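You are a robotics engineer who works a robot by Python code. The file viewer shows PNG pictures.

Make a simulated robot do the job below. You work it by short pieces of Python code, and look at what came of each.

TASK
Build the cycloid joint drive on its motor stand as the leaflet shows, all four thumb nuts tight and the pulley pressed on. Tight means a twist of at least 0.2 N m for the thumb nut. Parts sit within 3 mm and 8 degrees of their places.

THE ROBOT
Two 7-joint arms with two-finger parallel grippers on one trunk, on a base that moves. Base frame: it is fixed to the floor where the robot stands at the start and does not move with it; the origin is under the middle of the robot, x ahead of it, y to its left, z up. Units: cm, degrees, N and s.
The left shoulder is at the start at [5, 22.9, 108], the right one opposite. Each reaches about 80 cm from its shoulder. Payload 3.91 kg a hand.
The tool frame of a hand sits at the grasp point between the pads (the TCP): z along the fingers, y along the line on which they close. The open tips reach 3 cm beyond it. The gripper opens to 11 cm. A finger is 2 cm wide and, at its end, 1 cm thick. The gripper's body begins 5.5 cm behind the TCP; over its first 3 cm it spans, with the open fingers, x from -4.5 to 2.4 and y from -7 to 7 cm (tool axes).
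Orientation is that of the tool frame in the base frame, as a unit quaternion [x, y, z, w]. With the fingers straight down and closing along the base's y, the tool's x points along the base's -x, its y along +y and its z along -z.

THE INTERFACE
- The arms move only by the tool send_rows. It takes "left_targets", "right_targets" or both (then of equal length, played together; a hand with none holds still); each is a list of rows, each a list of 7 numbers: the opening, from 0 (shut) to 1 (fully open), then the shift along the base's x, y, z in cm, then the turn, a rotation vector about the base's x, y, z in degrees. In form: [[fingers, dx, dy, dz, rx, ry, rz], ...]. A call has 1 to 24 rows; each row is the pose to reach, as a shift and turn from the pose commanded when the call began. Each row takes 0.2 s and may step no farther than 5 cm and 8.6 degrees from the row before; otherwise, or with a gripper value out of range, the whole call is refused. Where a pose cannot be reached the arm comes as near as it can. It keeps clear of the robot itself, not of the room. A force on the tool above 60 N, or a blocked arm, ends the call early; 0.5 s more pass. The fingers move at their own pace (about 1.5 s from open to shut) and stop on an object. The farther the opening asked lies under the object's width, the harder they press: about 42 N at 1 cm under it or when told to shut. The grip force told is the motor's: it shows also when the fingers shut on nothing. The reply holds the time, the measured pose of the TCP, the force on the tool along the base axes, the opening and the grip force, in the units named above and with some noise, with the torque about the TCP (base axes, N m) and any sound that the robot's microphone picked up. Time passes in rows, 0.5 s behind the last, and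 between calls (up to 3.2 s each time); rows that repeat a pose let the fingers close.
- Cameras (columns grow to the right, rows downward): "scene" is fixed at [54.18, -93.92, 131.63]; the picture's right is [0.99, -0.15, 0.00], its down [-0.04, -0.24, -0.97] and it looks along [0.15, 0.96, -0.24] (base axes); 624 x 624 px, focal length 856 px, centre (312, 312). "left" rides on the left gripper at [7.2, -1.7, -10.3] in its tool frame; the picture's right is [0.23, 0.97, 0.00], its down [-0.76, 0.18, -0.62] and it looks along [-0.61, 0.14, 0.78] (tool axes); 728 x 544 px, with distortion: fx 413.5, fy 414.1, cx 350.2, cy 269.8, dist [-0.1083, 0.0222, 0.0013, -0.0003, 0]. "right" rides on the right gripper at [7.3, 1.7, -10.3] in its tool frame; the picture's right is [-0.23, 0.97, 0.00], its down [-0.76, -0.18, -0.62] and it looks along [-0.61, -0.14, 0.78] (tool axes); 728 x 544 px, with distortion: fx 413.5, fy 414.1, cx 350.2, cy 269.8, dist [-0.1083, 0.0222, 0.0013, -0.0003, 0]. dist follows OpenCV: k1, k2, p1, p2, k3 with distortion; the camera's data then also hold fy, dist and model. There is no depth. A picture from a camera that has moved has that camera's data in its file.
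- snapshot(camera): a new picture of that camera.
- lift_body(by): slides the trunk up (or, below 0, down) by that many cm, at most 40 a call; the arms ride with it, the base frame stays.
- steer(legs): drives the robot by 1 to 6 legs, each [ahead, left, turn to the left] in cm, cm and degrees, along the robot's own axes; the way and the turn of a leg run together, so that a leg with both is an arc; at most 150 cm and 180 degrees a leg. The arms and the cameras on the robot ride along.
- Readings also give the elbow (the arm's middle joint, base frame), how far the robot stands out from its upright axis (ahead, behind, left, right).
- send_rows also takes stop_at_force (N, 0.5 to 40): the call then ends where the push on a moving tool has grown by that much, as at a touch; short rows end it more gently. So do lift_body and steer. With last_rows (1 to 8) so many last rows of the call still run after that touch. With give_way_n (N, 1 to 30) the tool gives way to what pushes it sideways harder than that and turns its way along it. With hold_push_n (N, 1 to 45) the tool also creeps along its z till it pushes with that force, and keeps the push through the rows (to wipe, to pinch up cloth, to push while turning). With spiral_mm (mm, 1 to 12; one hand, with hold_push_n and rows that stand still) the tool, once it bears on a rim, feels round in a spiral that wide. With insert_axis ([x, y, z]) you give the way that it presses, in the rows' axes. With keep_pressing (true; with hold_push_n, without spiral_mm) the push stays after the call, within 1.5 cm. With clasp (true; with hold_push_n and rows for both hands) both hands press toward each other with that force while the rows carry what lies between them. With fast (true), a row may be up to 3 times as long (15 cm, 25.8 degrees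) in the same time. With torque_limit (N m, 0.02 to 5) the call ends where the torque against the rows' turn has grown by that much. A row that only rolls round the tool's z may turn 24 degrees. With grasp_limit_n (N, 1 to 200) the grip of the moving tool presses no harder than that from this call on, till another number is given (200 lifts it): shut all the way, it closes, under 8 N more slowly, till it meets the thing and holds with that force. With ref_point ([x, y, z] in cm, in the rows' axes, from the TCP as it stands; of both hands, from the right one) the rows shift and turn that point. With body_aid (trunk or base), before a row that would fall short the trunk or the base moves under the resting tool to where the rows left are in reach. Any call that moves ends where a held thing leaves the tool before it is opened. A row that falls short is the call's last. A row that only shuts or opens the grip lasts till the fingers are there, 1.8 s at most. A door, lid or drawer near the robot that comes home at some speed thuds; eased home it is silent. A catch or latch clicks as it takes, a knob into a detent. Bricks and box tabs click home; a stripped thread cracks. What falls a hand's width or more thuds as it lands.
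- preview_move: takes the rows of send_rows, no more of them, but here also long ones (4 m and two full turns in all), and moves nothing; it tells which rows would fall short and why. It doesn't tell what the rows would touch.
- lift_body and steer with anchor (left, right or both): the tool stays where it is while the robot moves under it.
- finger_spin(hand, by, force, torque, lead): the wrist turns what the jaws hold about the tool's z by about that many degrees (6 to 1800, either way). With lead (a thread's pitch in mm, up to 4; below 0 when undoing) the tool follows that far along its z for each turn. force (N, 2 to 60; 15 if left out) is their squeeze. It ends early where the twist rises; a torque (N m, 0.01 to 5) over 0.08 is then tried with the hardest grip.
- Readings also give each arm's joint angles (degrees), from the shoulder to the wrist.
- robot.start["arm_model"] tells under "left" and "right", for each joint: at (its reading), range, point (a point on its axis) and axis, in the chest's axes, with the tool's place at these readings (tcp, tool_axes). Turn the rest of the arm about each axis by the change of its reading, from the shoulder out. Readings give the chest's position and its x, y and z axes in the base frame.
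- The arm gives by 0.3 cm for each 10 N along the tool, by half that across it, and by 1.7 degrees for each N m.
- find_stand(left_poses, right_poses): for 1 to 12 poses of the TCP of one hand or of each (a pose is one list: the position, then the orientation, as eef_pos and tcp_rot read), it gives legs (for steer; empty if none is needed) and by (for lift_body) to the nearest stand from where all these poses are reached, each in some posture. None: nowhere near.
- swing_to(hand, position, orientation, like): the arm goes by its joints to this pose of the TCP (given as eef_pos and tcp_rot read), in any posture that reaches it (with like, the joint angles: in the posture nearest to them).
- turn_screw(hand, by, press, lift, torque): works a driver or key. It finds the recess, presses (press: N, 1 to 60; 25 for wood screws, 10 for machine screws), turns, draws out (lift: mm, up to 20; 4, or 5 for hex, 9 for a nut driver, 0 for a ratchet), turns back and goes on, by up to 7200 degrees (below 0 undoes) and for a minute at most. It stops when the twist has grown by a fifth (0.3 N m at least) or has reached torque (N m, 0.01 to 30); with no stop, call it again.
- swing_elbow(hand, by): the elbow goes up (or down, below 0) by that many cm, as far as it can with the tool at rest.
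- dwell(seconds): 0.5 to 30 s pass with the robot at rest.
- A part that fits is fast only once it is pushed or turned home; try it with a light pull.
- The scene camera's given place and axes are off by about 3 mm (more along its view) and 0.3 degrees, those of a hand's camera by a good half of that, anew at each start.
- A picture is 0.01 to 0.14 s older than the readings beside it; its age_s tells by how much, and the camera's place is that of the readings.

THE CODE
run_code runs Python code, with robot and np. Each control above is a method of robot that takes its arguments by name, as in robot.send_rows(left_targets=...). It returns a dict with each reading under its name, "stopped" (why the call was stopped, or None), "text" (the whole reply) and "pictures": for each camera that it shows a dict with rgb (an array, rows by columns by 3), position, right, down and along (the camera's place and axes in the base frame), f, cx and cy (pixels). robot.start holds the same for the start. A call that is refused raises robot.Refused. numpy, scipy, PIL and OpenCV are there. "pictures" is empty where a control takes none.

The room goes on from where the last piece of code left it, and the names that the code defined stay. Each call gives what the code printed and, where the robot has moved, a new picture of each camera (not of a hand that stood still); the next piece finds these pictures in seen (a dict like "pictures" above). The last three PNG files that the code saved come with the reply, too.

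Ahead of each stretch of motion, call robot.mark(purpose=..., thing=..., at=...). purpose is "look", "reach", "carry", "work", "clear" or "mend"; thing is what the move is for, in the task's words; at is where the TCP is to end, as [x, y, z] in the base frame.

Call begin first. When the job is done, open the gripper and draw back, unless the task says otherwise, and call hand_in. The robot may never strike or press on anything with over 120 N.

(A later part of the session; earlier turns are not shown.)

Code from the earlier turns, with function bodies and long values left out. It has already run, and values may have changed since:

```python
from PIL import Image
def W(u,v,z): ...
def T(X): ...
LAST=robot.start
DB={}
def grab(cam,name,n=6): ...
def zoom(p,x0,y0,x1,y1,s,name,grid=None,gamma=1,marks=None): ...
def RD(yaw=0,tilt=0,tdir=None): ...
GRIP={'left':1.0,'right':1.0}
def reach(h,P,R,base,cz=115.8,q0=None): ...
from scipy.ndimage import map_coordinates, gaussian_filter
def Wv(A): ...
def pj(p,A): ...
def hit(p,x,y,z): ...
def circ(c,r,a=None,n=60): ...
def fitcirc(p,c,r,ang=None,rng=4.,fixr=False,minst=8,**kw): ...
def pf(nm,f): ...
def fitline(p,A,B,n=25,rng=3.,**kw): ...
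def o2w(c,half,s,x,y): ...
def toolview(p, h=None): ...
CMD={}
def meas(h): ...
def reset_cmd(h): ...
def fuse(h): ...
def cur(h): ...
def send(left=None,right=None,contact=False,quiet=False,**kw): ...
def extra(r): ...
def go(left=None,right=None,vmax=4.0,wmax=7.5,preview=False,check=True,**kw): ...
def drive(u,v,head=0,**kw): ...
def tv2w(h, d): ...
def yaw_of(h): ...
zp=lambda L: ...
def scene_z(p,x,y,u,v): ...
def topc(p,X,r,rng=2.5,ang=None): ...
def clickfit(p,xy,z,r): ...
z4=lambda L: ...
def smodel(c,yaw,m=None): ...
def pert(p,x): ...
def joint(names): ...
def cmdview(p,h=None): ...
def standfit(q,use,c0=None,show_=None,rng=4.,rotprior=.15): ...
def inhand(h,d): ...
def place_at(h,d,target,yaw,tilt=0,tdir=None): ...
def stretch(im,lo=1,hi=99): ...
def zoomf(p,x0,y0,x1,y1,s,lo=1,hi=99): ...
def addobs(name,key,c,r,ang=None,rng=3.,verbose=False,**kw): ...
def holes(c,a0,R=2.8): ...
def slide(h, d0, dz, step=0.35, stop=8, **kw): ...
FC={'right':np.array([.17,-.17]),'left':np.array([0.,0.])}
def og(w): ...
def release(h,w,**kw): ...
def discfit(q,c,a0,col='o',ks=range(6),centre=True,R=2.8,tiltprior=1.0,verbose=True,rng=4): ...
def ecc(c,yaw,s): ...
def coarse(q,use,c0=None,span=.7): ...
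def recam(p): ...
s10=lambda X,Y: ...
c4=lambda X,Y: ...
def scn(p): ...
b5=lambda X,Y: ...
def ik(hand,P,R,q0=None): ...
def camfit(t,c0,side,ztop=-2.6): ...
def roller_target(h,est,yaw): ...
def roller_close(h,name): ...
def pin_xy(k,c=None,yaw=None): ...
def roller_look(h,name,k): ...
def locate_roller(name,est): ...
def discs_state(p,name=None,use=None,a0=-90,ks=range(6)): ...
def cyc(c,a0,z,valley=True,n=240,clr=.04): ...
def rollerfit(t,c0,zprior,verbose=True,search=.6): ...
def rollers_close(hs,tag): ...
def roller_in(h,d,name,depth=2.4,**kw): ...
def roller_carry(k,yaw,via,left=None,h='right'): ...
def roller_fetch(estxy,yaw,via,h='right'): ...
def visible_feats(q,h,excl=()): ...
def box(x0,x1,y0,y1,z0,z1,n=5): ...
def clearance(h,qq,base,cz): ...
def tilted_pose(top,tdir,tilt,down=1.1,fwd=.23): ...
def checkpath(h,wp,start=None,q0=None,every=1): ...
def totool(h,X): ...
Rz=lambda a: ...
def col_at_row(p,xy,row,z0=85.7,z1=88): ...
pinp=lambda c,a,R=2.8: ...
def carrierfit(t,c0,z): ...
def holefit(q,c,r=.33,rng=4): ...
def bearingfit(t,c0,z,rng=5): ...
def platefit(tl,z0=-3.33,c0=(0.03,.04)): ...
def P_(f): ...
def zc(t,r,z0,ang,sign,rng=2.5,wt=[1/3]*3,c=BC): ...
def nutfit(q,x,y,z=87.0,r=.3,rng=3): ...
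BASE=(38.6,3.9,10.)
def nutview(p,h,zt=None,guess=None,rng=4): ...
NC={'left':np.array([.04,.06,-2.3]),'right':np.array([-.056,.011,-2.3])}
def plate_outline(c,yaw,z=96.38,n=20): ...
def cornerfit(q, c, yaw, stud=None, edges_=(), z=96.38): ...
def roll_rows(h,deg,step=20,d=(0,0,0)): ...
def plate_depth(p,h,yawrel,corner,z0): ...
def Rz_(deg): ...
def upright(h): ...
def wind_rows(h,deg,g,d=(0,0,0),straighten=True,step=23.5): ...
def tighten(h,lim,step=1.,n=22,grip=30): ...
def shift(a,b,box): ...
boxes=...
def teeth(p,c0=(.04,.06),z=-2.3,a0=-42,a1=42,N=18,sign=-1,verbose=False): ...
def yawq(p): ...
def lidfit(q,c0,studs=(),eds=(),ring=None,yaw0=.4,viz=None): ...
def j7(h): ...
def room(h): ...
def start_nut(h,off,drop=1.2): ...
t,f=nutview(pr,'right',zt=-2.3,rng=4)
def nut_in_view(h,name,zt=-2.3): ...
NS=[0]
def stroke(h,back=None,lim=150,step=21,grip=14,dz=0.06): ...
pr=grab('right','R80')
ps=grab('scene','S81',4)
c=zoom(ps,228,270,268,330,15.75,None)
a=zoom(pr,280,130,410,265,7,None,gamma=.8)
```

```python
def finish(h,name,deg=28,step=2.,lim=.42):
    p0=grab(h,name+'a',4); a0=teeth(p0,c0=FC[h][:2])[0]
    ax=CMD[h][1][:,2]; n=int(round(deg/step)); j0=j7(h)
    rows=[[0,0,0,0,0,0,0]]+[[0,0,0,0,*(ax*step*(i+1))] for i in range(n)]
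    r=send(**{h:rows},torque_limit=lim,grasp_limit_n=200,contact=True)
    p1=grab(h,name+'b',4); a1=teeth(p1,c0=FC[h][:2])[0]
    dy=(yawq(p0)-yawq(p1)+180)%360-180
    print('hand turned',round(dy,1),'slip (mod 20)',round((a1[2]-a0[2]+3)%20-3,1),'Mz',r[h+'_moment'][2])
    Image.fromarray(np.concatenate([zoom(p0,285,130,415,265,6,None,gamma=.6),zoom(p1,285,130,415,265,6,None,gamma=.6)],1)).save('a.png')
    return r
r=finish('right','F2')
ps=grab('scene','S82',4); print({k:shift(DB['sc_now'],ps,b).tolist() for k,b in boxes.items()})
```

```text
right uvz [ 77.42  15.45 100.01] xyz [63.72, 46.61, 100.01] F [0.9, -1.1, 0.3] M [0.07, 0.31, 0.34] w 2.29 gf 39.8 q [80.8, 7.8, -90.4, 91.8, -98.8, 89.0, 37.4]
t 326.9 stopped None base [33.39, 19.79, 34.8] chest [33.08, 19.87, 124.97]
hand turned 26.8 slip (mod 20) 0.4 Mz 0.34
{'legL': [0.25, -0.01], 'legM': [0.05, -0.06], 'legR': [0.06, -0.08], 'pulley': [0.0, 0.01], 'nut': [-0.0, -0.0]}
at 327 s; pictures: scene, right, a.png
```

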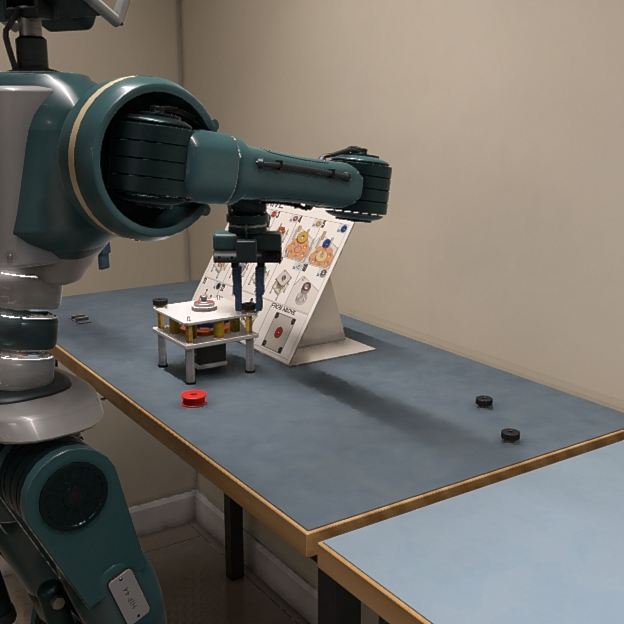

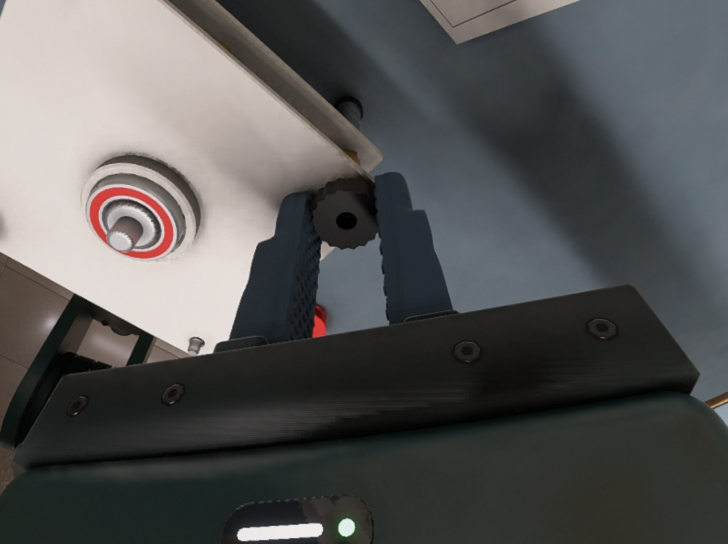

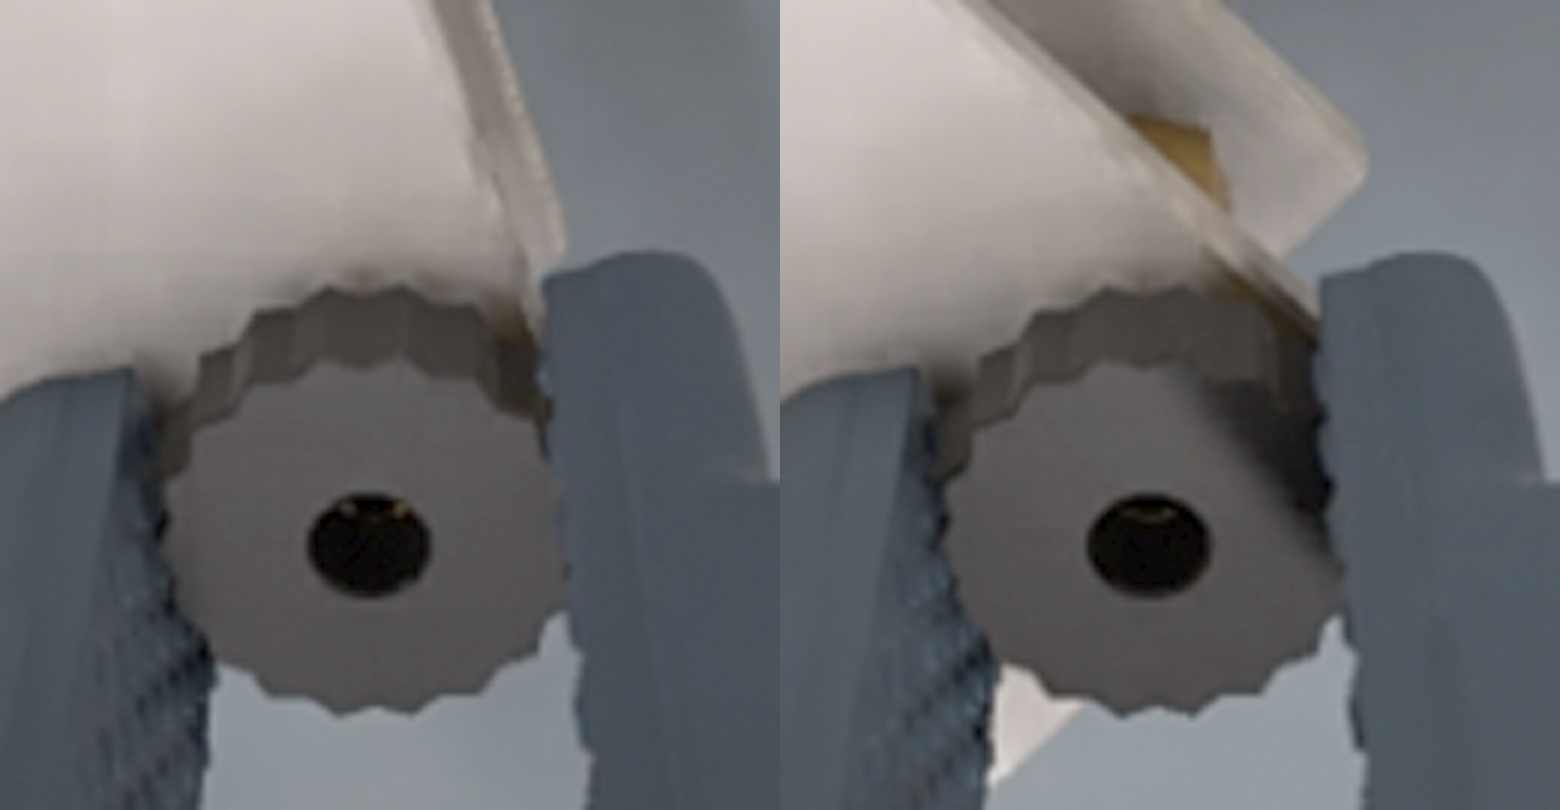

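```python
q76=recam(DB['R76']); 
for n,(x,y) in dict(n1=(36,324),n2=(174.5,352.5)).items():
    f=nutfit(q76,x,y,z=87.1,r=.35,rng=2); print(n,P_(f))
sp=scn(DB['S82']); print(hit(sp,484.3,398.3,87.1),hit(sp,510.5,432,87.1),'n3 ref',hit(scn(DB['S72']),366.2,362.3,87.1))
N2=np.array([98.85,-18.95]); N1=np.array([92.3,-30.85])
def fetch_path(h,N,yaw,via):
    PR=T(CMD[h][0]); y0=yaw_of(h); P3,R3=place_at(h,[*FC[h][:2],0],[*N,91.0],yaw)
    return [(W(PR[0],PR[1],101.6),RD(y0),og(4.2))]+[(W(*v),RD(y0+(yaw-y0)*k),og(4.2)) for v,k in via]+[(P3+[0,0,2],R3,og(4.2)),(P3,R3,og(4.2))]
rw=fetch_path('right',N2,-30,[((79,11.5,103),.12),((88,-4,101.5),.55),((96.5,-16,96),.93)])
CZ=125; checkpath('right',rw,every=3); go(right=rw,preview=True)
```

```text
n1 {'c': array([ 92.374, -30.977,  87.1  ]), 'r': np.float64(0.316), 'mad': 0.0078, 'n': 36}
n2 {'c': array([ 98.88 , -19.045,  87.1  ]), 'r': np.float64(0.3), 'mad': 0.0143, 'n': 36}
[ 98.30480959 -19.6002592   87.1       ] [ 91.67419463 -31.33169004  87.1       ] n3 ref [94.42940967  4.87055516 87.1       ]
0 [ 77.4  15.5 100. ] 0.0 [ 81.   7. -90.  92. -99.  89.  39.] {'upper': 29.8, 'elbow': 27.8, 'fore': 17.5, 'wrist': 13.4, 'hand': 8.5, 'low': 11.0}
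3 [ 79.5  10.4 103. ] 0.0 [ 84.  17. -88.  99. -96.  91.  22.] {'upper': 29.5, 'elbow': 27.5, 'fore': 17.4, 'wrist': 13.3, 'hand': 8.6, 'low': 14.0}
6 [ 84.5   1.5 102.3] 0.0 [ 84.  32. -89. 101. -96.  89. -14.] {'upper': 31.0, 'elbow': 29.0, 'fore': 16.2, 'wrist': 12.9, 'hand': 8.6, 'low': 13.3}
9 [ 90.   -6.9 100.8] 0.0 [ 83.  42. -90.  95. -96.  86. -53.] {'upper': 33.2, 'elbow': 31.2, 'fore': 18.5, 'wrist': 16.7, 'hand': 11.2, 'low': 11.8}
12 [ 95.4 -14.6  97. ] 0.0 [ 80.  46. -91.  81. -96.  81. -93.] {'upper': 34.4, 'elbow': 32.4, 'fore': 13.1, 'wrist': 12.9, 'hand': 9.9, 'low': 8.0}
15 [ 98.9 -19.   91. ] 0.0 [  75.   43.  -92.   65.  -95.   74. -117.] {'upper': 34.1, 'elbow': 32.1, 'fore': 9.6, 'wrist': 9.4, 'hand': 7.0, 'low': 2.0}
15 rows; every row is in reach
at 327 s; pictures: scene
```

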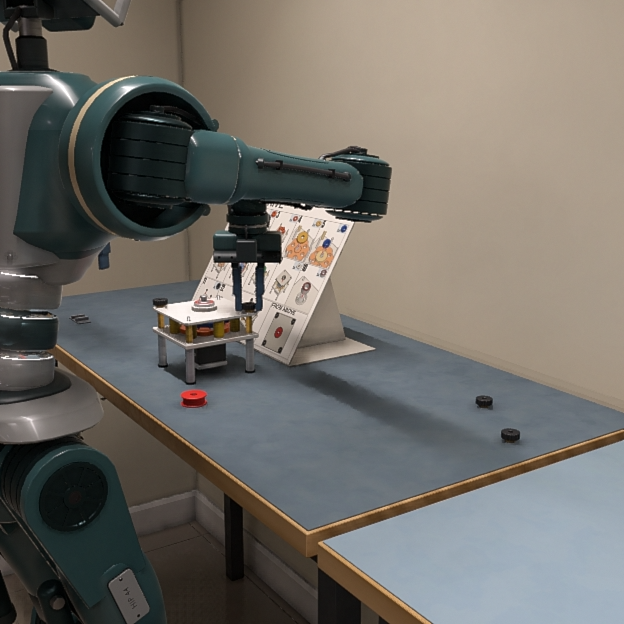

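```python
def fetch_path(h,N,yaw,via):
    PR=T(CMD[h][0]); y0=yaw_of(h); P3,R3=place_at(h,[*FC[h][:2],0],[*N,91.0],yaw)
    return [(W(PR[0],PR[1],102.4),RD(y0),og(4.2))]+[(W(*v),RD(y0+(yaw-y0)*k),og(4.2)) for v,k in via]+[(P3+[0,0,2],R3,og(4.2)),(P3,R3,og(4.2))]
def grip_nut(h,name):
    p=grab(h,name); z=87.12-T(CMD[h][0])[2]; t=toolview(p)
    best=None; g=p['f32'].mean(-1)
    for du in np.arange(-.7,.71,.07):
        for dv in np.arange(-.7,.71,.07):
            c=[du,dv,z]; s=np.median(map_coordinates(g,pj(t,circ(c,.5,n=16)).T[::-1],order=1))-np.mean(map_coordinates(g,pj(t,np.r_[circ(c,.28,n=12),circ(c,.12,n=4)]).T[::-1],order=1))
            s-=.5*np.std(map_coordinates(g,pj(t,circ(c,.5,n=16)).T[::-1],order=1))
            if best is None or s>best[0]: best=(s,du,dv)
    t,f=nutview(p,h,zt=z,guess=best[1:],rng=3); print('hover',P_(f),T(CMD[h][0]))
    im=zoom(p,280,120,420,260,6,'a.png',gamma=.6,marks=np.r_[f['e'],pj(t,circ(f['c'],1.25,n=36))])
    o=f['c'][:2]-FC[h][:2]
    if np.abs(o).max()>.6 or not .32<f['r']<.41 or f['mad']>.025: raise RuntimeError('check')
    d=tv2w(h,[o[0],o[1],z+2.3])
    r=send(**{h:[[og(4.0),*(d*.55),0,0,0],[og(3.6),*d,0,0,0],[og(3.3),*d,0,0,0],[og(1.2),*d,0,0,0]]},grasp_limit_n=200,contact=True)
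    p=grab(h,name+'g'); t,f=nutview(p,h,zt=-2.3,rng=5); print('held',P_(f))
    im2=zoom(p,280,120,420,260,6,None,gamma=.6,marks=np.r_[f['e'],pj(t,circ(f['c'],1.25,n=36))])
    Image.fromarray(np.concatenate([im,im2],1)).save('a.png'); NC[h]=f['c']; return r
rw=fetch_path('right',N2,-30,[((79,11,103.3),.12),((88,-4,101.5),.55),((96.5,-16,96),.93)])
robot.mark(purpose='clear',thing='thumb nut',at=[float(x) for x in CMD['right'][0]])
release('right',4.2)
robot.mark(purpose='reach',thing='thumb nut',at=[float(x) for x in W(*N2,89.4)])
r=go(right=rw)
r=grip_nut('right','R81')
```

```text
t 327.4 stopped None base [33.39, 19.79, 34.8] chest [33.07, 19.87, 124.97]
right uvz [ 98.9  -19.07  90.77] xyz [97.74, 24.34, 90.77] F [0.2, 0.4, 0.2] M [0.03, 0.05, -0.03] w 4.21 gf 0.1 q [73.6, 42.7, -90.5, 64.3, -95.8, 74.3, -117.8]
t 331.1 stopped None base [33.39, 19.79, 34.8] chest [33.07, 19.87, 124.97]
hover {'c': array([ 4.400e-02, -1.000e-03, -3.766e+00]), 'r': np.float64(0.354), 'mad': 0.0114, 'n': 36} [ 98.8953598  -19.02888336  90.88561038]
right uvz [ 98.99 -19.1   89.43] xyz [97.83, 24.35, 89.43] F [0.1, -0.1, -0.2] M [0.01, 0.01, 0.02] w 2.4 gf 42.3 q [72.3, 41.7, -90.6, 62.3, -96.0, 72.9, -118.7]
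t 332.5 stopped None base [33.39, 19.79, 34.8] chest [33.07, 19.87, 124.97]
held {'c': array([-0.066,  0.027, -2.3  ]), 'r': np.float64(0.353), 'mad': 0.0079, 'n': 35}
at 333 s; pictures: scene, right, a.png
```

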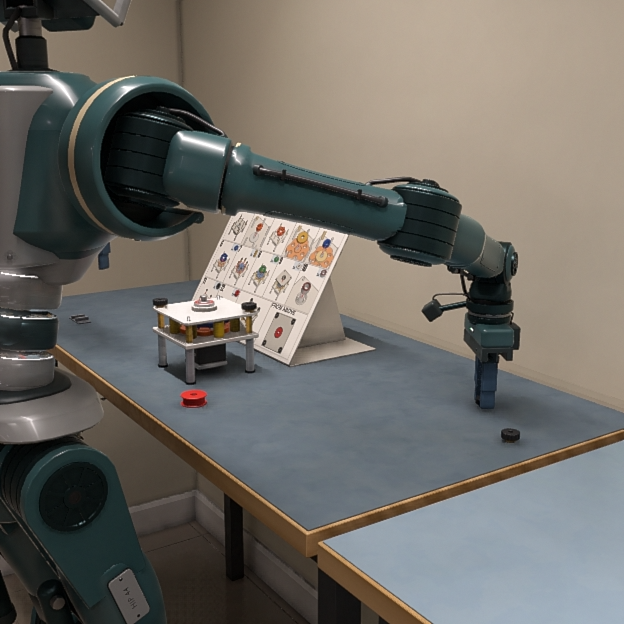

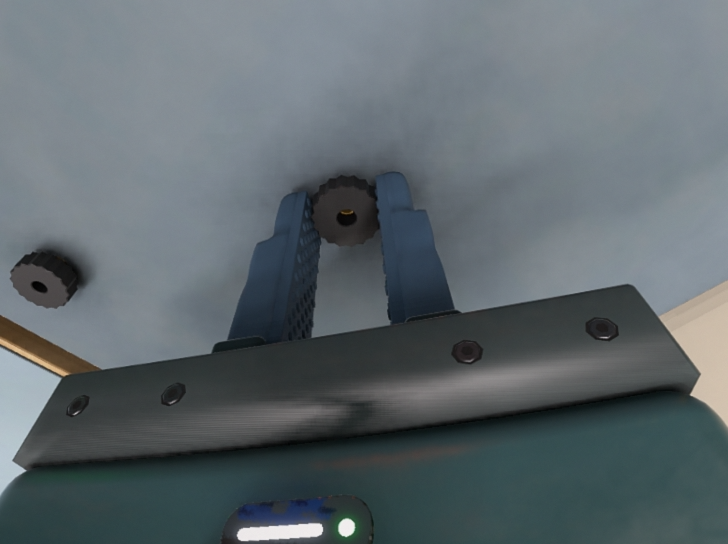

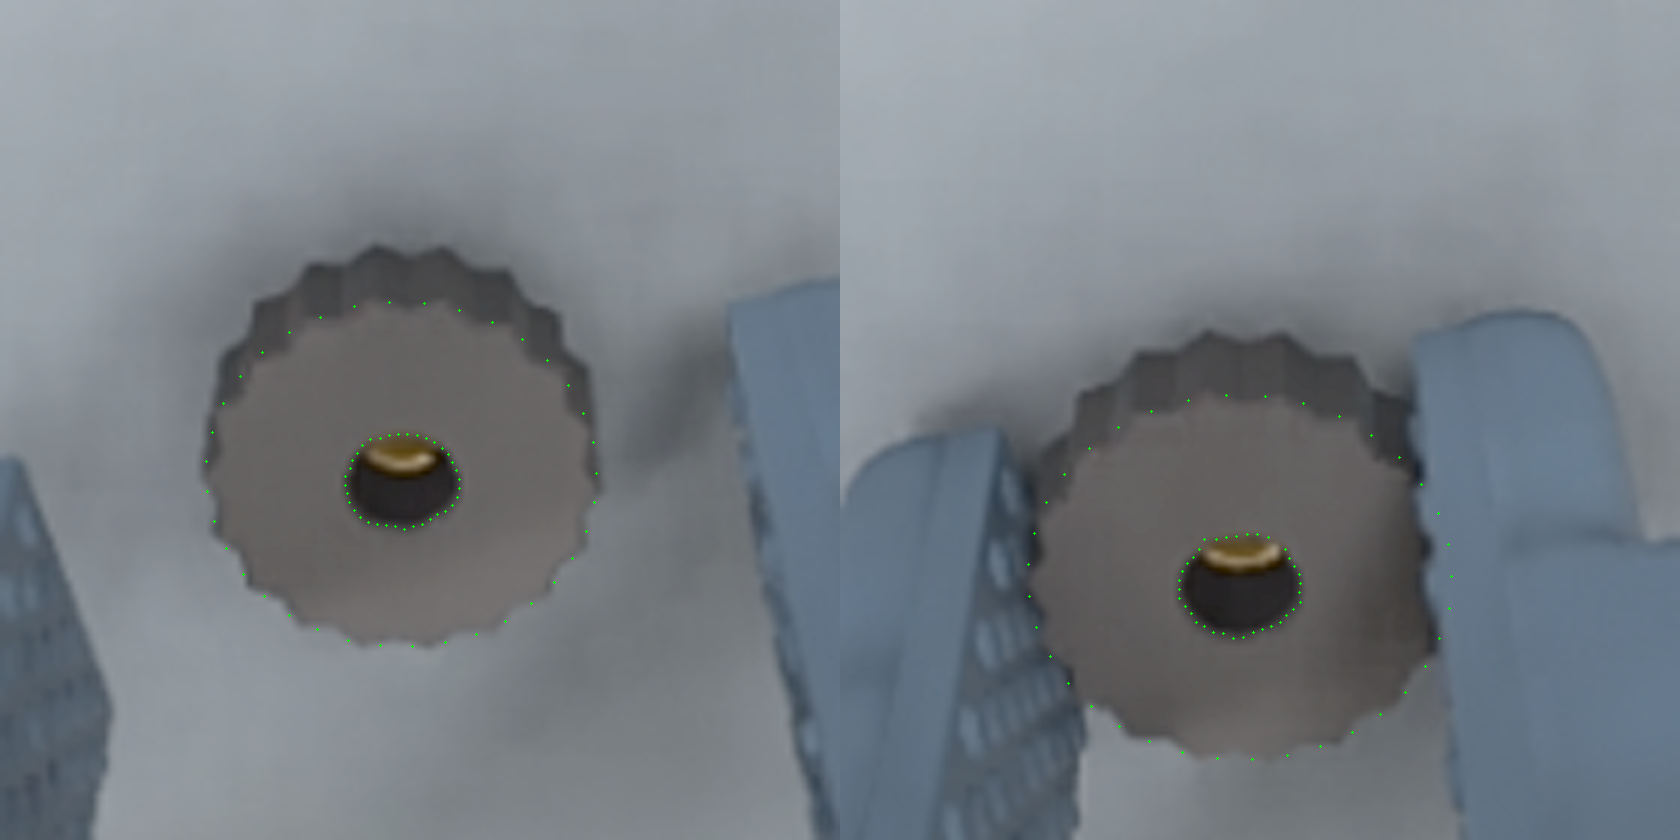

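```python
f=nutfit(cmdview(DB['R81g']),38.5,286.5,z=87.12,r=.35,rng=2); print('n1',P_(f)); N1=f['c'][:2]
gr=GRIP['right']; PR=T(CMD['right'][0]); MR=smodel([71.82,21.0,0],.4); s1=MR['s1']
def carry_path(s,yaw,via):
    Pn,Rn=place_at('right',NC['right'],[s[0],s[1],97.14+1.4+.55],yaw); y0=yaw_of('right'); PR=T(CMD['right'][0])
    return [(W(PR[0],PR[1],91),RD(y0),gr)]+[(W(*v),RD(y0+(yaw-y0)*k),gr) for v,k in via]+[(Pn+[0,0,.7],Rn,gr),(Pn,Rn,gr)],Pn
rw,Pn=carry_path(s1,84,[((95,-14,98),.15),((84,3,103),.5),((78.2,17,103.5),.8),((77.4,24.5,103),.97)])
qq=checkpath('right',rw,every=2); go(right=rw,preview=True)
for dq in (0,-6,-12):
    q0=np.array(qq); q0[0]+=dq; q0[2]-=dq; q0[4]+=dq; q0[5]-=dq
    q2,e=reach('right',Pn-[0,0,1.3],RD(84),BASE,CZ,q0); print(q2.round(0),clearance('right',q2,BASE,CZ))
print(T(LAST['left_elbow']),T(LAST['left_eef_pos']))
```

```text
n1 {'c': array([ 92.335, -30.892,  87.12 ]), 'r': np.float64(0.323), 'mad': 0.0072, 'n': 36}
0 [ 99.  -19.1  89.4] 0.0 [  72.   42.  -91.   63.  -96.   73. -118.] {'upper': 34.1, 'elbow': 32.1, 'fore': 9.5, 'wrist': 9.3, 'hand': 6.9, 'low': 0.4}
2 [ 98.2 -18.1  93.9] 0.0 [  76.   45.  -90.   71.  -96.   78. -120.] {'upper': 34.3, 'elbow': 32.3, 'fore': 10.3, 'wrist': 10.1, 'hand': 8.2, 'low': 4.9}
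4 [ 94.2 -13.   98.6] 0.0 [  81.   46.  -90.   85.  -96.   83. -121.] {'upper': 34.3, 'elbow': 32.3, 'fore': 14.3, 'wrist': 14.1, 'hand': 13.4, 'low': 9.6}
6 [ 90.   -6.9 101.1] 0.0 [  83.   42.  -90.   95.  -95.   86. -122.] {'upper': 33.2, 'elbow': 31.2, 'fore': 18.5, 'wrist': 16.7, 'hand': 13.0, 'low': 12.1}
8 [ 85.8  -0.3 102.6] 0.0 [  85.   34.  -90.  100.  -95.   88. -124.] {'upper': 31.4, 'elbow': 29.4, 'fore': 16.5, 'wrist': 13.4, 'hand': 9.8, 'low': 13.6}
10 [ 82.5   6.  103.2] 0.0 [  86.   25.  -90.  100.  -94.   89. -129.] {'upper': 29.9, 'elbow': 27.9, 'fore': 16.1, 'wrist': 12.2, 'hand': 10.2, 'low': 14.2}
12 [ 79.8  12.  103.4] 0.0 [  86.   14.  -90.   95.  -94.   89. -137.] {'upper': 29.3, 'elbow': 27.3, 'fore': 17.3, 'wrist': 13.2, 'hand': 8.6, 'low': 14.4}
14 [ 78.   17.9 103.5] 0.0 [  86.    3.  -90.   87.  -94.   89. -150.] {'upper': 29.4, 'elbow': 27.4, 'fore': 18.8, 'wrist': 14.7, 'hand': 9.6, 'low': 14.5}
16 [ 77.4  23.5 103.1] 0.0 [  86.   -7.  -91.   74.  -94.   89. -166.] {'upper': 26.6, 'elbow': 24.6, 'fore': 19.1, 'wrist': 15.0, 'hand': 9.9, 'low': 14.1}
18 [ 77.4  26.7 101.4] 1.2 [  89.  -13.  -98.   68.  -90.   82. -170.] {'upper': 26.3, 'elbow': 24.3, 'fore': 19.2, 'wrist': 14.9, 'hand': 9.5, 'low': 12.3}
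18 rows; right hand would fall short: row 17, 18 (row 17: joint 7 at its end (1 is at the shoulder); short by 0.9 cm and 2.0 degrees; another posture of the arm reaches the last pose; with body_aid the robot looks for a place from which the rows are in reach)
[  88.  -14.  -99.   68.  -90.   80. -170.] {'upper': np.float64(26.1), 'elbow': np.float64(24.1), 'fore': np.float64(18.6), 'wrist': np.float64(14.3), 'hand': np.float64(8.9), 'low': 11.0}
[  88.  -14.  -99.   68.  -90.   80. -170.] {'upper': np.float64(26.1), 'elbow': np.float64(24.1), 'fore': np.float64(18.6), 'wrist': np.float64(14.3), 'hand': np.float64(8.9), 'low': 11.0}
[  88.  -14.  -99.   68.  -90.   80. -170.] {'upper': np.float64(26.1), 'elbow': np.float64(24.1), 'fore': np.float64(18.6), 'wrist': np.float64(14.3), 'hand': np.float64(8.9), 'low': 11.0}
[ 33.55838598  58.06853563 125.73      ] [ 60.97276534  45.99366899 104.02      ]
at 333 s; pictures: scene
```

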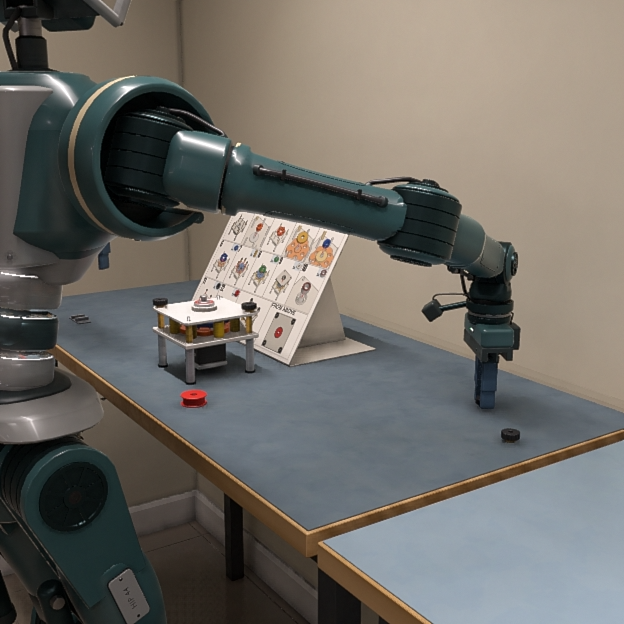

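```python
rw,Pn=carry_path(s1,68,[((95,-14,98),.15),((84,3,103),.5),((78.2,17,103.5),.8),((77.4,24.5,103),.97)])
robot.mark(purpose='carry',thing='thumb nut',at=[float(x) for x in Pn+[0,0,-.9]])
r=go(right=rw)
pr=grab('right','R82'); q=cmdview(pr)
t,f=nutview(pr,'right',zt=-2.3,rng=4); print(P_(f),T(CMD['right'][0]),inhand('right',NC['right']))
zoom(pr,150,0,728,380,2.2,'a.png',marks=np.r_[pj(q,plate_outline([71.82,21],.4)),pj(q,[MR['s%d'%i]+[0,0,.64] for i in range(4)]),pj(q,circ([71.82,21,97.6],1.55,n=24))])
```

```text
right uvz [ 77.48  26.79 101.28] xyz [59.0, 56.92, 101.28] F [0.1, 0.3, 0.2] M [0.02, 0.01, 0.0] w 2.39 gf 42.1 q [85.4, -14.2, -92.7, 64.0, -93.5, 86.4, -159.6]
t 336.3 stopped None base [33.39, 19.79, 34.8] chest [33.16, 19.82, 124.65]
{'c': array([-0.049,  0.02 , -2.3  ]), 'r': np.float64(0.369), 'mad': 0.0056, 'n': 30} [ 77.45264214  26.73723552 101.33159896] [77.40560708 26.69252452 99.03140905]
at 336 s; pictures: scene, right, a.png
```

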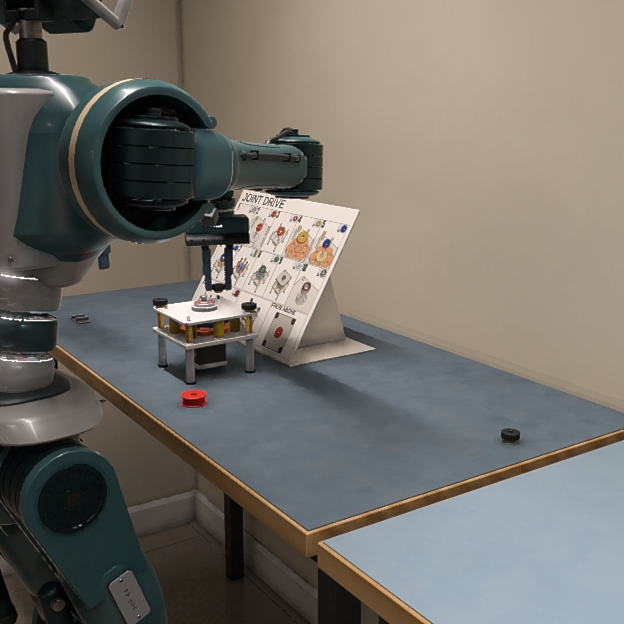

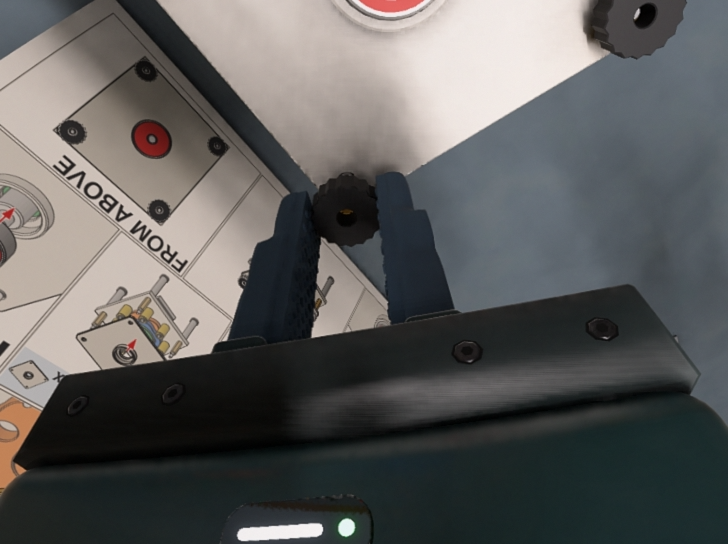

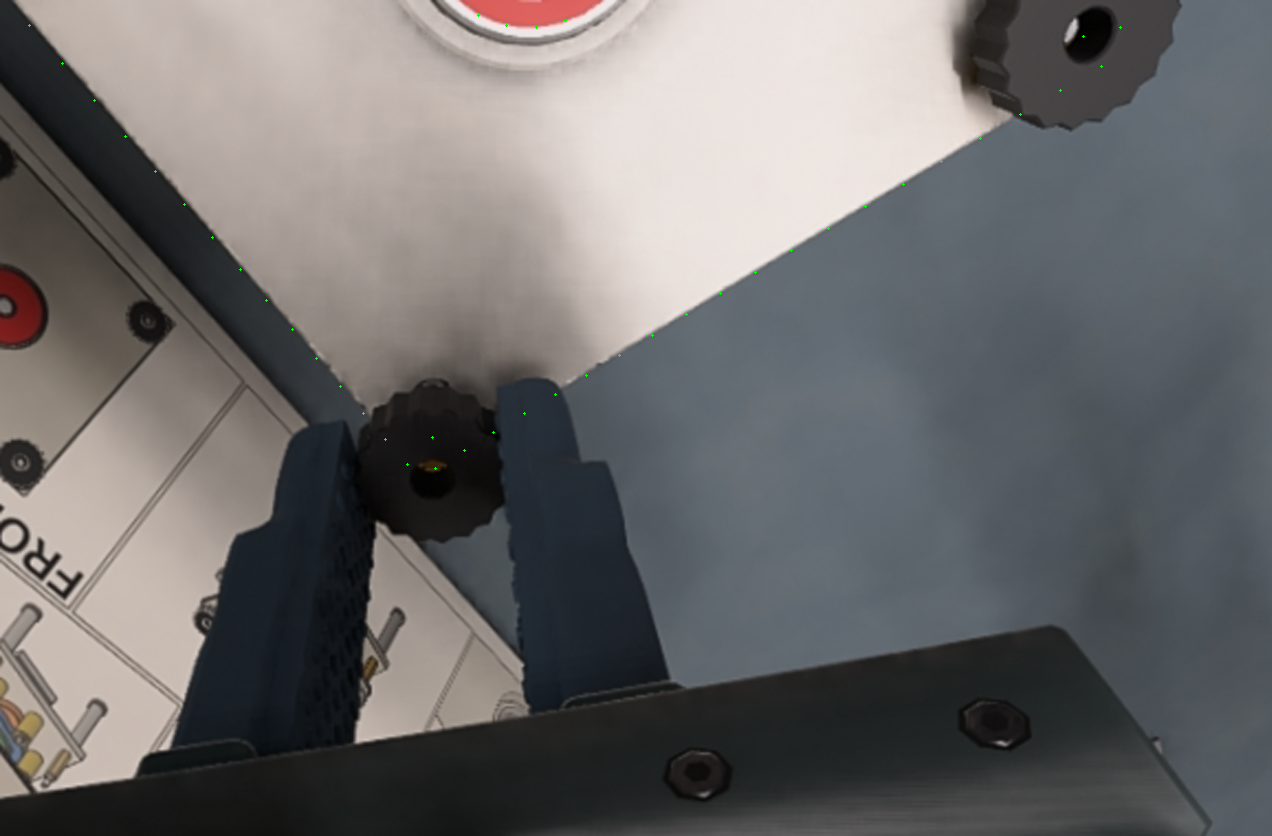

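```python
print([ (a,pj(q,circ([71.82,21,97.59],1.552,[a]))[0].round(0)) for a in range(0,120,15)])
lf=lidfit(q,[71.8,21.0],eds=[((6.8,-1.5),(6.8,4.3)),((-4.2,6.8),(2.6,6.8))],ring=np.r_[25:111:4],viz='a.png')
f=nutfit(q,645,15,z=97.78+lf['x'][2],r=.36,rng=2); print(P_(f),lf['s'][2])
off=lf['s'][1]-inhand('right',[-.055,.02,-2.3]); print(off)
```

```text
[(0, array([346., -13.])), (15, array([355.,  -1.])), (30, array([367.,   7.])), (45, array([380.,  11.])), (60, array([393.,  12.])), (75, array([407.,   9.])), (90, array([419.,   2.])), (105, array([430.,  -8.]))]
lid [71.797 21.029 -0.127  0.334] [0.9, 0.4, 0.4]
{'c': array([66.066, 26.629, 97.653]), 'r': np.float64(0.348), 'mad': 0.0073, 'n': 32} [66.16958111 26.59107969 97.01258638]
[-0.05683124 -0.04381153 -2.01885625]
at 336 s; pictures: a.png
```

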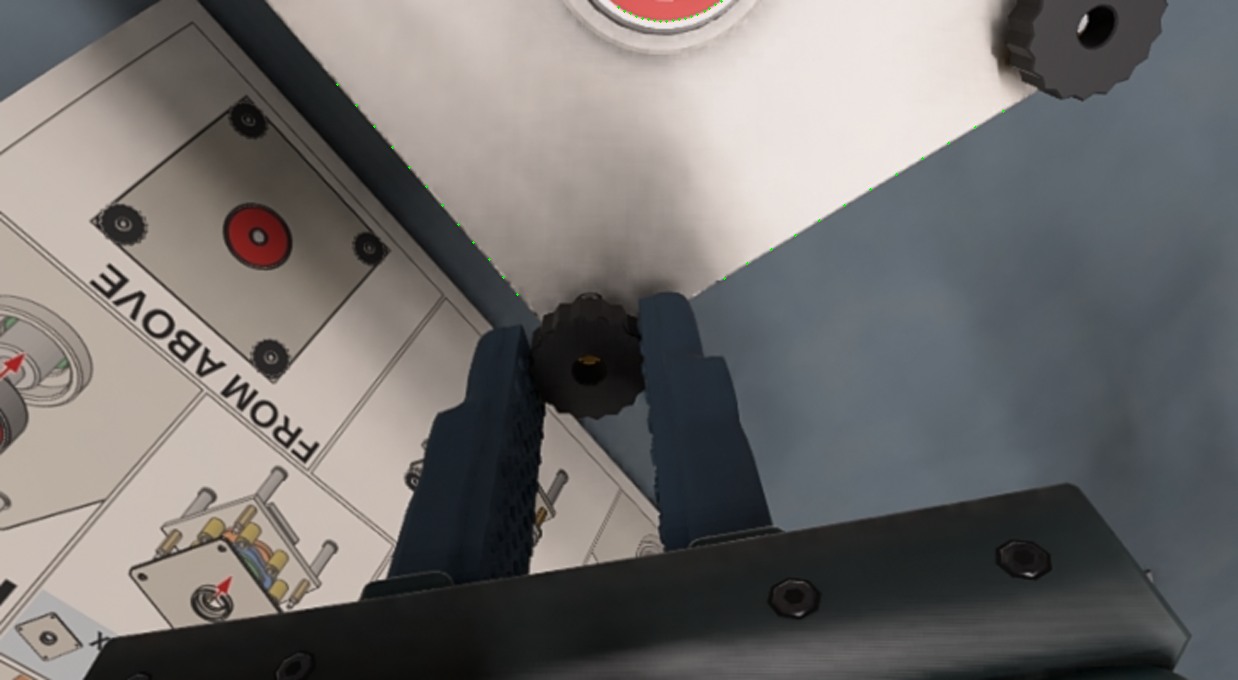

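```python
def room(h): return 160-j7(h) if h=='right' else j7(h)+160
r=start_nut('right',[-.07,-.06],drop=1.35)
pr=grab('right','R83'); q=cmdview(pr)
t,f=nutview(pr,'right',zt=-2.3,rng=4); print(P_(f),yaw_of('right'),CMD['right'][1][:,2],T(LAST['right_elbow']))
ps=grab('scene','S83',4); c=zoom(ps,195,255,245,320,14.54,None)
a=zoom(pr,280,130,410,265,7,None,gamma=.8)
Image.fromarray(np.concatenate([a[:940],c[:940]],1)).save('a.png'); print({k:shift(DB['sc_now'],ps,b).tolist() for k,b in boxes.items()})
```

```text
right uvz [ 77.52  26.67 100.45] xyz [59.08, 56.83, 100.45] F [0.4, -0.2, -0.8] M [-0.04, 0.03, 0.01] w 2.38 gf 42.1 q [84.6, -14.1, -93.3, 64.0, -93.9, 85.8, -159.5]
t 338.2 stopped stopped in row 7 (right hand): the force on the tool changed by as much as was asked; the commanded pose now lies on the row's line, as far along as the tool got base [33.39, 19.79, 34.8] chest [33.13, 19.84, 124.64]
drop 0.88
right uvz [ 77.42  26.64 100.39] xyz [59.01, 56.76, 100.39] F [0.4, -2.6, 5.3] M [-0.02, 0.0, 0.04] w 2.33 gf 42.2 q [80.2, -14.2, -87.5, 63.8, -100.7, 90.2, 159.1]
t 342.0 stopped None base [33.39, 19.79, 34.8] chest [33.12, 19.78, 124.65]
turned 319 drop 0.94
{'c': array([-0.038, -0.022, -2.3  ]), 'r': np.float64(0.337), 'mad': 0.0107, 'n': 27} 108.58248133353094 [ 0. -0. -1.] [ 74.19487902  -2.99732008 119.69      ]
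{'legL': [0.23, -0.08], 'legM': [0.05, -0.08], 'legR': [-0.05, -0.15], 'pulley': [-0.0, 0.01], 'nut': [0.0, -0.0]}
at 342 s; pictures: scene, right, a.png
```

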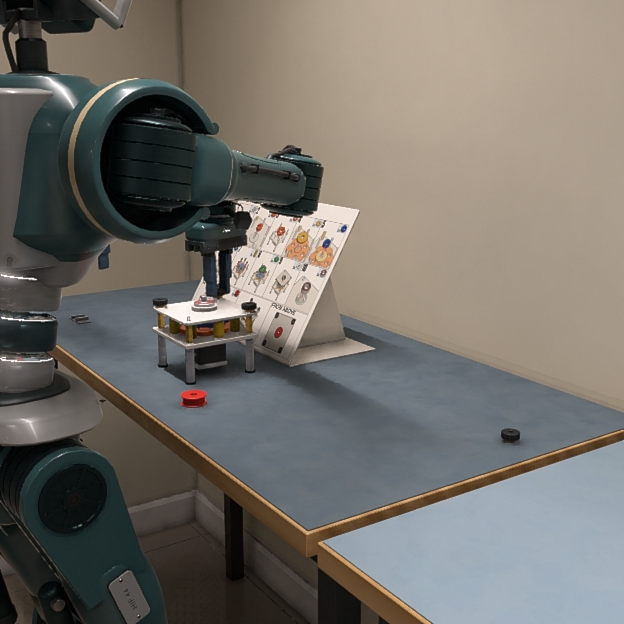

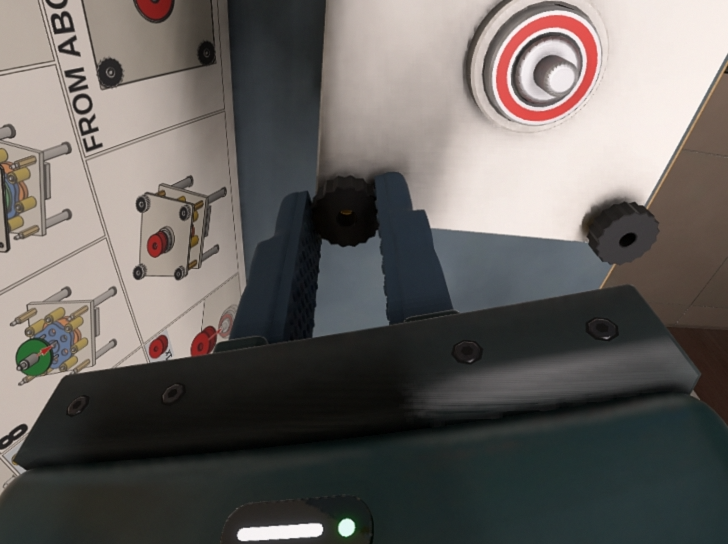

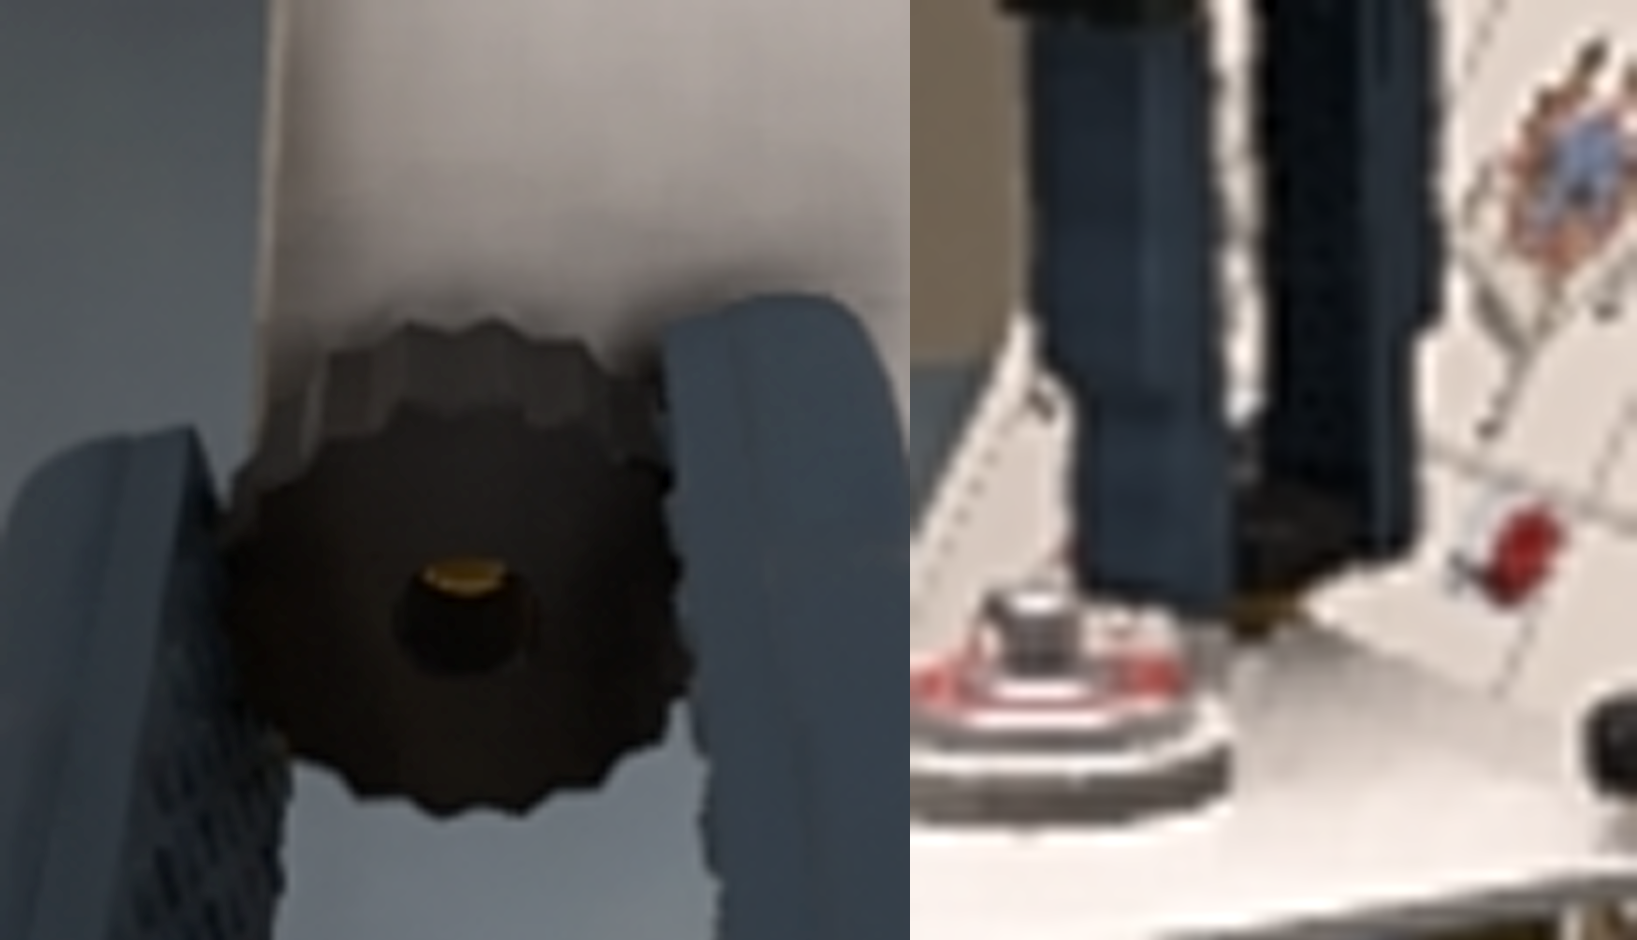

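```python
def run_down(h,done):
    for i in range(5):
        last=done>1050
        r=stroke(h,back=250 if last else None,step=16 if last else 22,dz=.13 if i==0 else .03)
        done+=305
        if r['stopped'] or last: break
    return r
r=run_down('right',319)
pr=grab('right','R84')
ps=grab('scene','S84',4); c=zoom(ps,195,255,245,320,14.54,None)
a=zoom(pr,280,130,410,265,7,None,gamma=.8)
Image.fromarray(np.concatenate([a[:940],c[:940]],1)).save('a.png'); print({k:shift(DB['sc_now'],ps,b).tolist() for k,b in boxes.items()})
```

```text
t 346.4 stopped None base [33.39, 19.79, 34.8] chest [33.14, 19.84, 124.64]
 nut [-0.167  0.082 -2.3  ] 0.365 0.0103 j7 -149.1 z 100.34 elbow [ 75.  -3. 122.]
t 347.8 stopped None base [33.39, 19.79, 34.8] chest [33.14, 19.84, 124.64]
right uvz [ 77.42  26.52 100.3 ] xyz [59.06, 56.65, 100.3] F [0.0, -2.3, -0.1] M [-0.12, 0.06, 0.01] w 2.33 gf 11.6 q [84.2, -14.2, -93.2, 64.0, -94.5, 85.9, 158.6]
t 351.4 stopped None base [33.39, 19.79, 34.8] chest [33.14, 19.81, 124.64]
 turned 308
t 355.2 stopped None base [33.39, 19.79, 34.8] chest [33.14, 19.84, 124.64]
 nut [-0.046  0.007 -2.3  ] 0.36 0.0095 j7 -150.6 z 100.31 elbow [ 75.  -3. 123.]
t 356.4 stopped None base [33.39, 19.79, 34.8] chest [33.16, 19.84, 124.64]
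right uvz [ 77.43  26.68 100.31] xyz [59.0, 56.8, 100.31] F [-0.5, -3.3, 1.9] M [-0.04, 0.0, -0.02] w 2.43 gf 11.8 q [86.4, -14.4, -96.3, 63.8, -90.8, 83.5, 158.3]
t 359.9 stopped None base [33.39, 19.79, 34.8] chest [33.13, 19.79, 124.65]
 turned 309
t 363.8 stopped None base [33.39, 19.79, 34.8] chest [33.13, 19.85, 124.64]
 nut [-0.093 -0.046 -2.3  ] 0.355 0.0107 j7 -150.7 z 100.16 elbow [ 75.  -3. 123.]
t 364.8 stopped None base [33.39, 19.79, 34.8] chest [33.17, 19.84, 124.64]
right uvz [ 77.38  26.61 100.15] xyz [58.98, 56.72, 100.15] F [0.8, 0.5, 2.8] M [-0.04, 0.0, 0.02] w 2.48 gf 12.2 q [87.6, -14.6, -98.2, 63.6, -88.6, 82.1, 158.7]
t 368.3 stopped None base [33.39, 19.8, 34.8] chest [33.14, 19.84, 124.65]
 turned 309
t 371.6 stopped None base [33.39, 19.79, 34.8] chest [33.13, 19.84, 124.64]
 nut [ 0.089 -0.081 -2.3  ] 0.373 0.006 j7 -91.6 z 100.13 elbow [ 75.  -3. 123.]
t 372.7 stopped None base [33.39, 19.79, 34.8] chest [33.14, 19.84, 124.64]
right uvz [77.61 26.44 99.9 ] xyz [59.26, 56.66, 99.9] F [-0.5, -0.3, -1.0] M [-0.04, 0.02, -0.02] w 2.38 gf 11.1 q [87.8, -14.4, -98.8, 64.0, -88.5, 81.7, 121.9]
t 376.2 stopped stopped in row 15 (right hand): the torque grew by the amount asked; the commanded pose is now the measured one base [33.39, 19.8, 34.8] chest [33.14, 19.84, 124.64]
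 turned 214
{'legL': [0.12, -0.1], 'legM': [0.1, -0.17], 'legR': [1.48, 7.71], 'pulley': [-0.0, 0.03], 'nut': [-0.0, -0.02]}
at 376 s; pictures: scene, right, a.png
```

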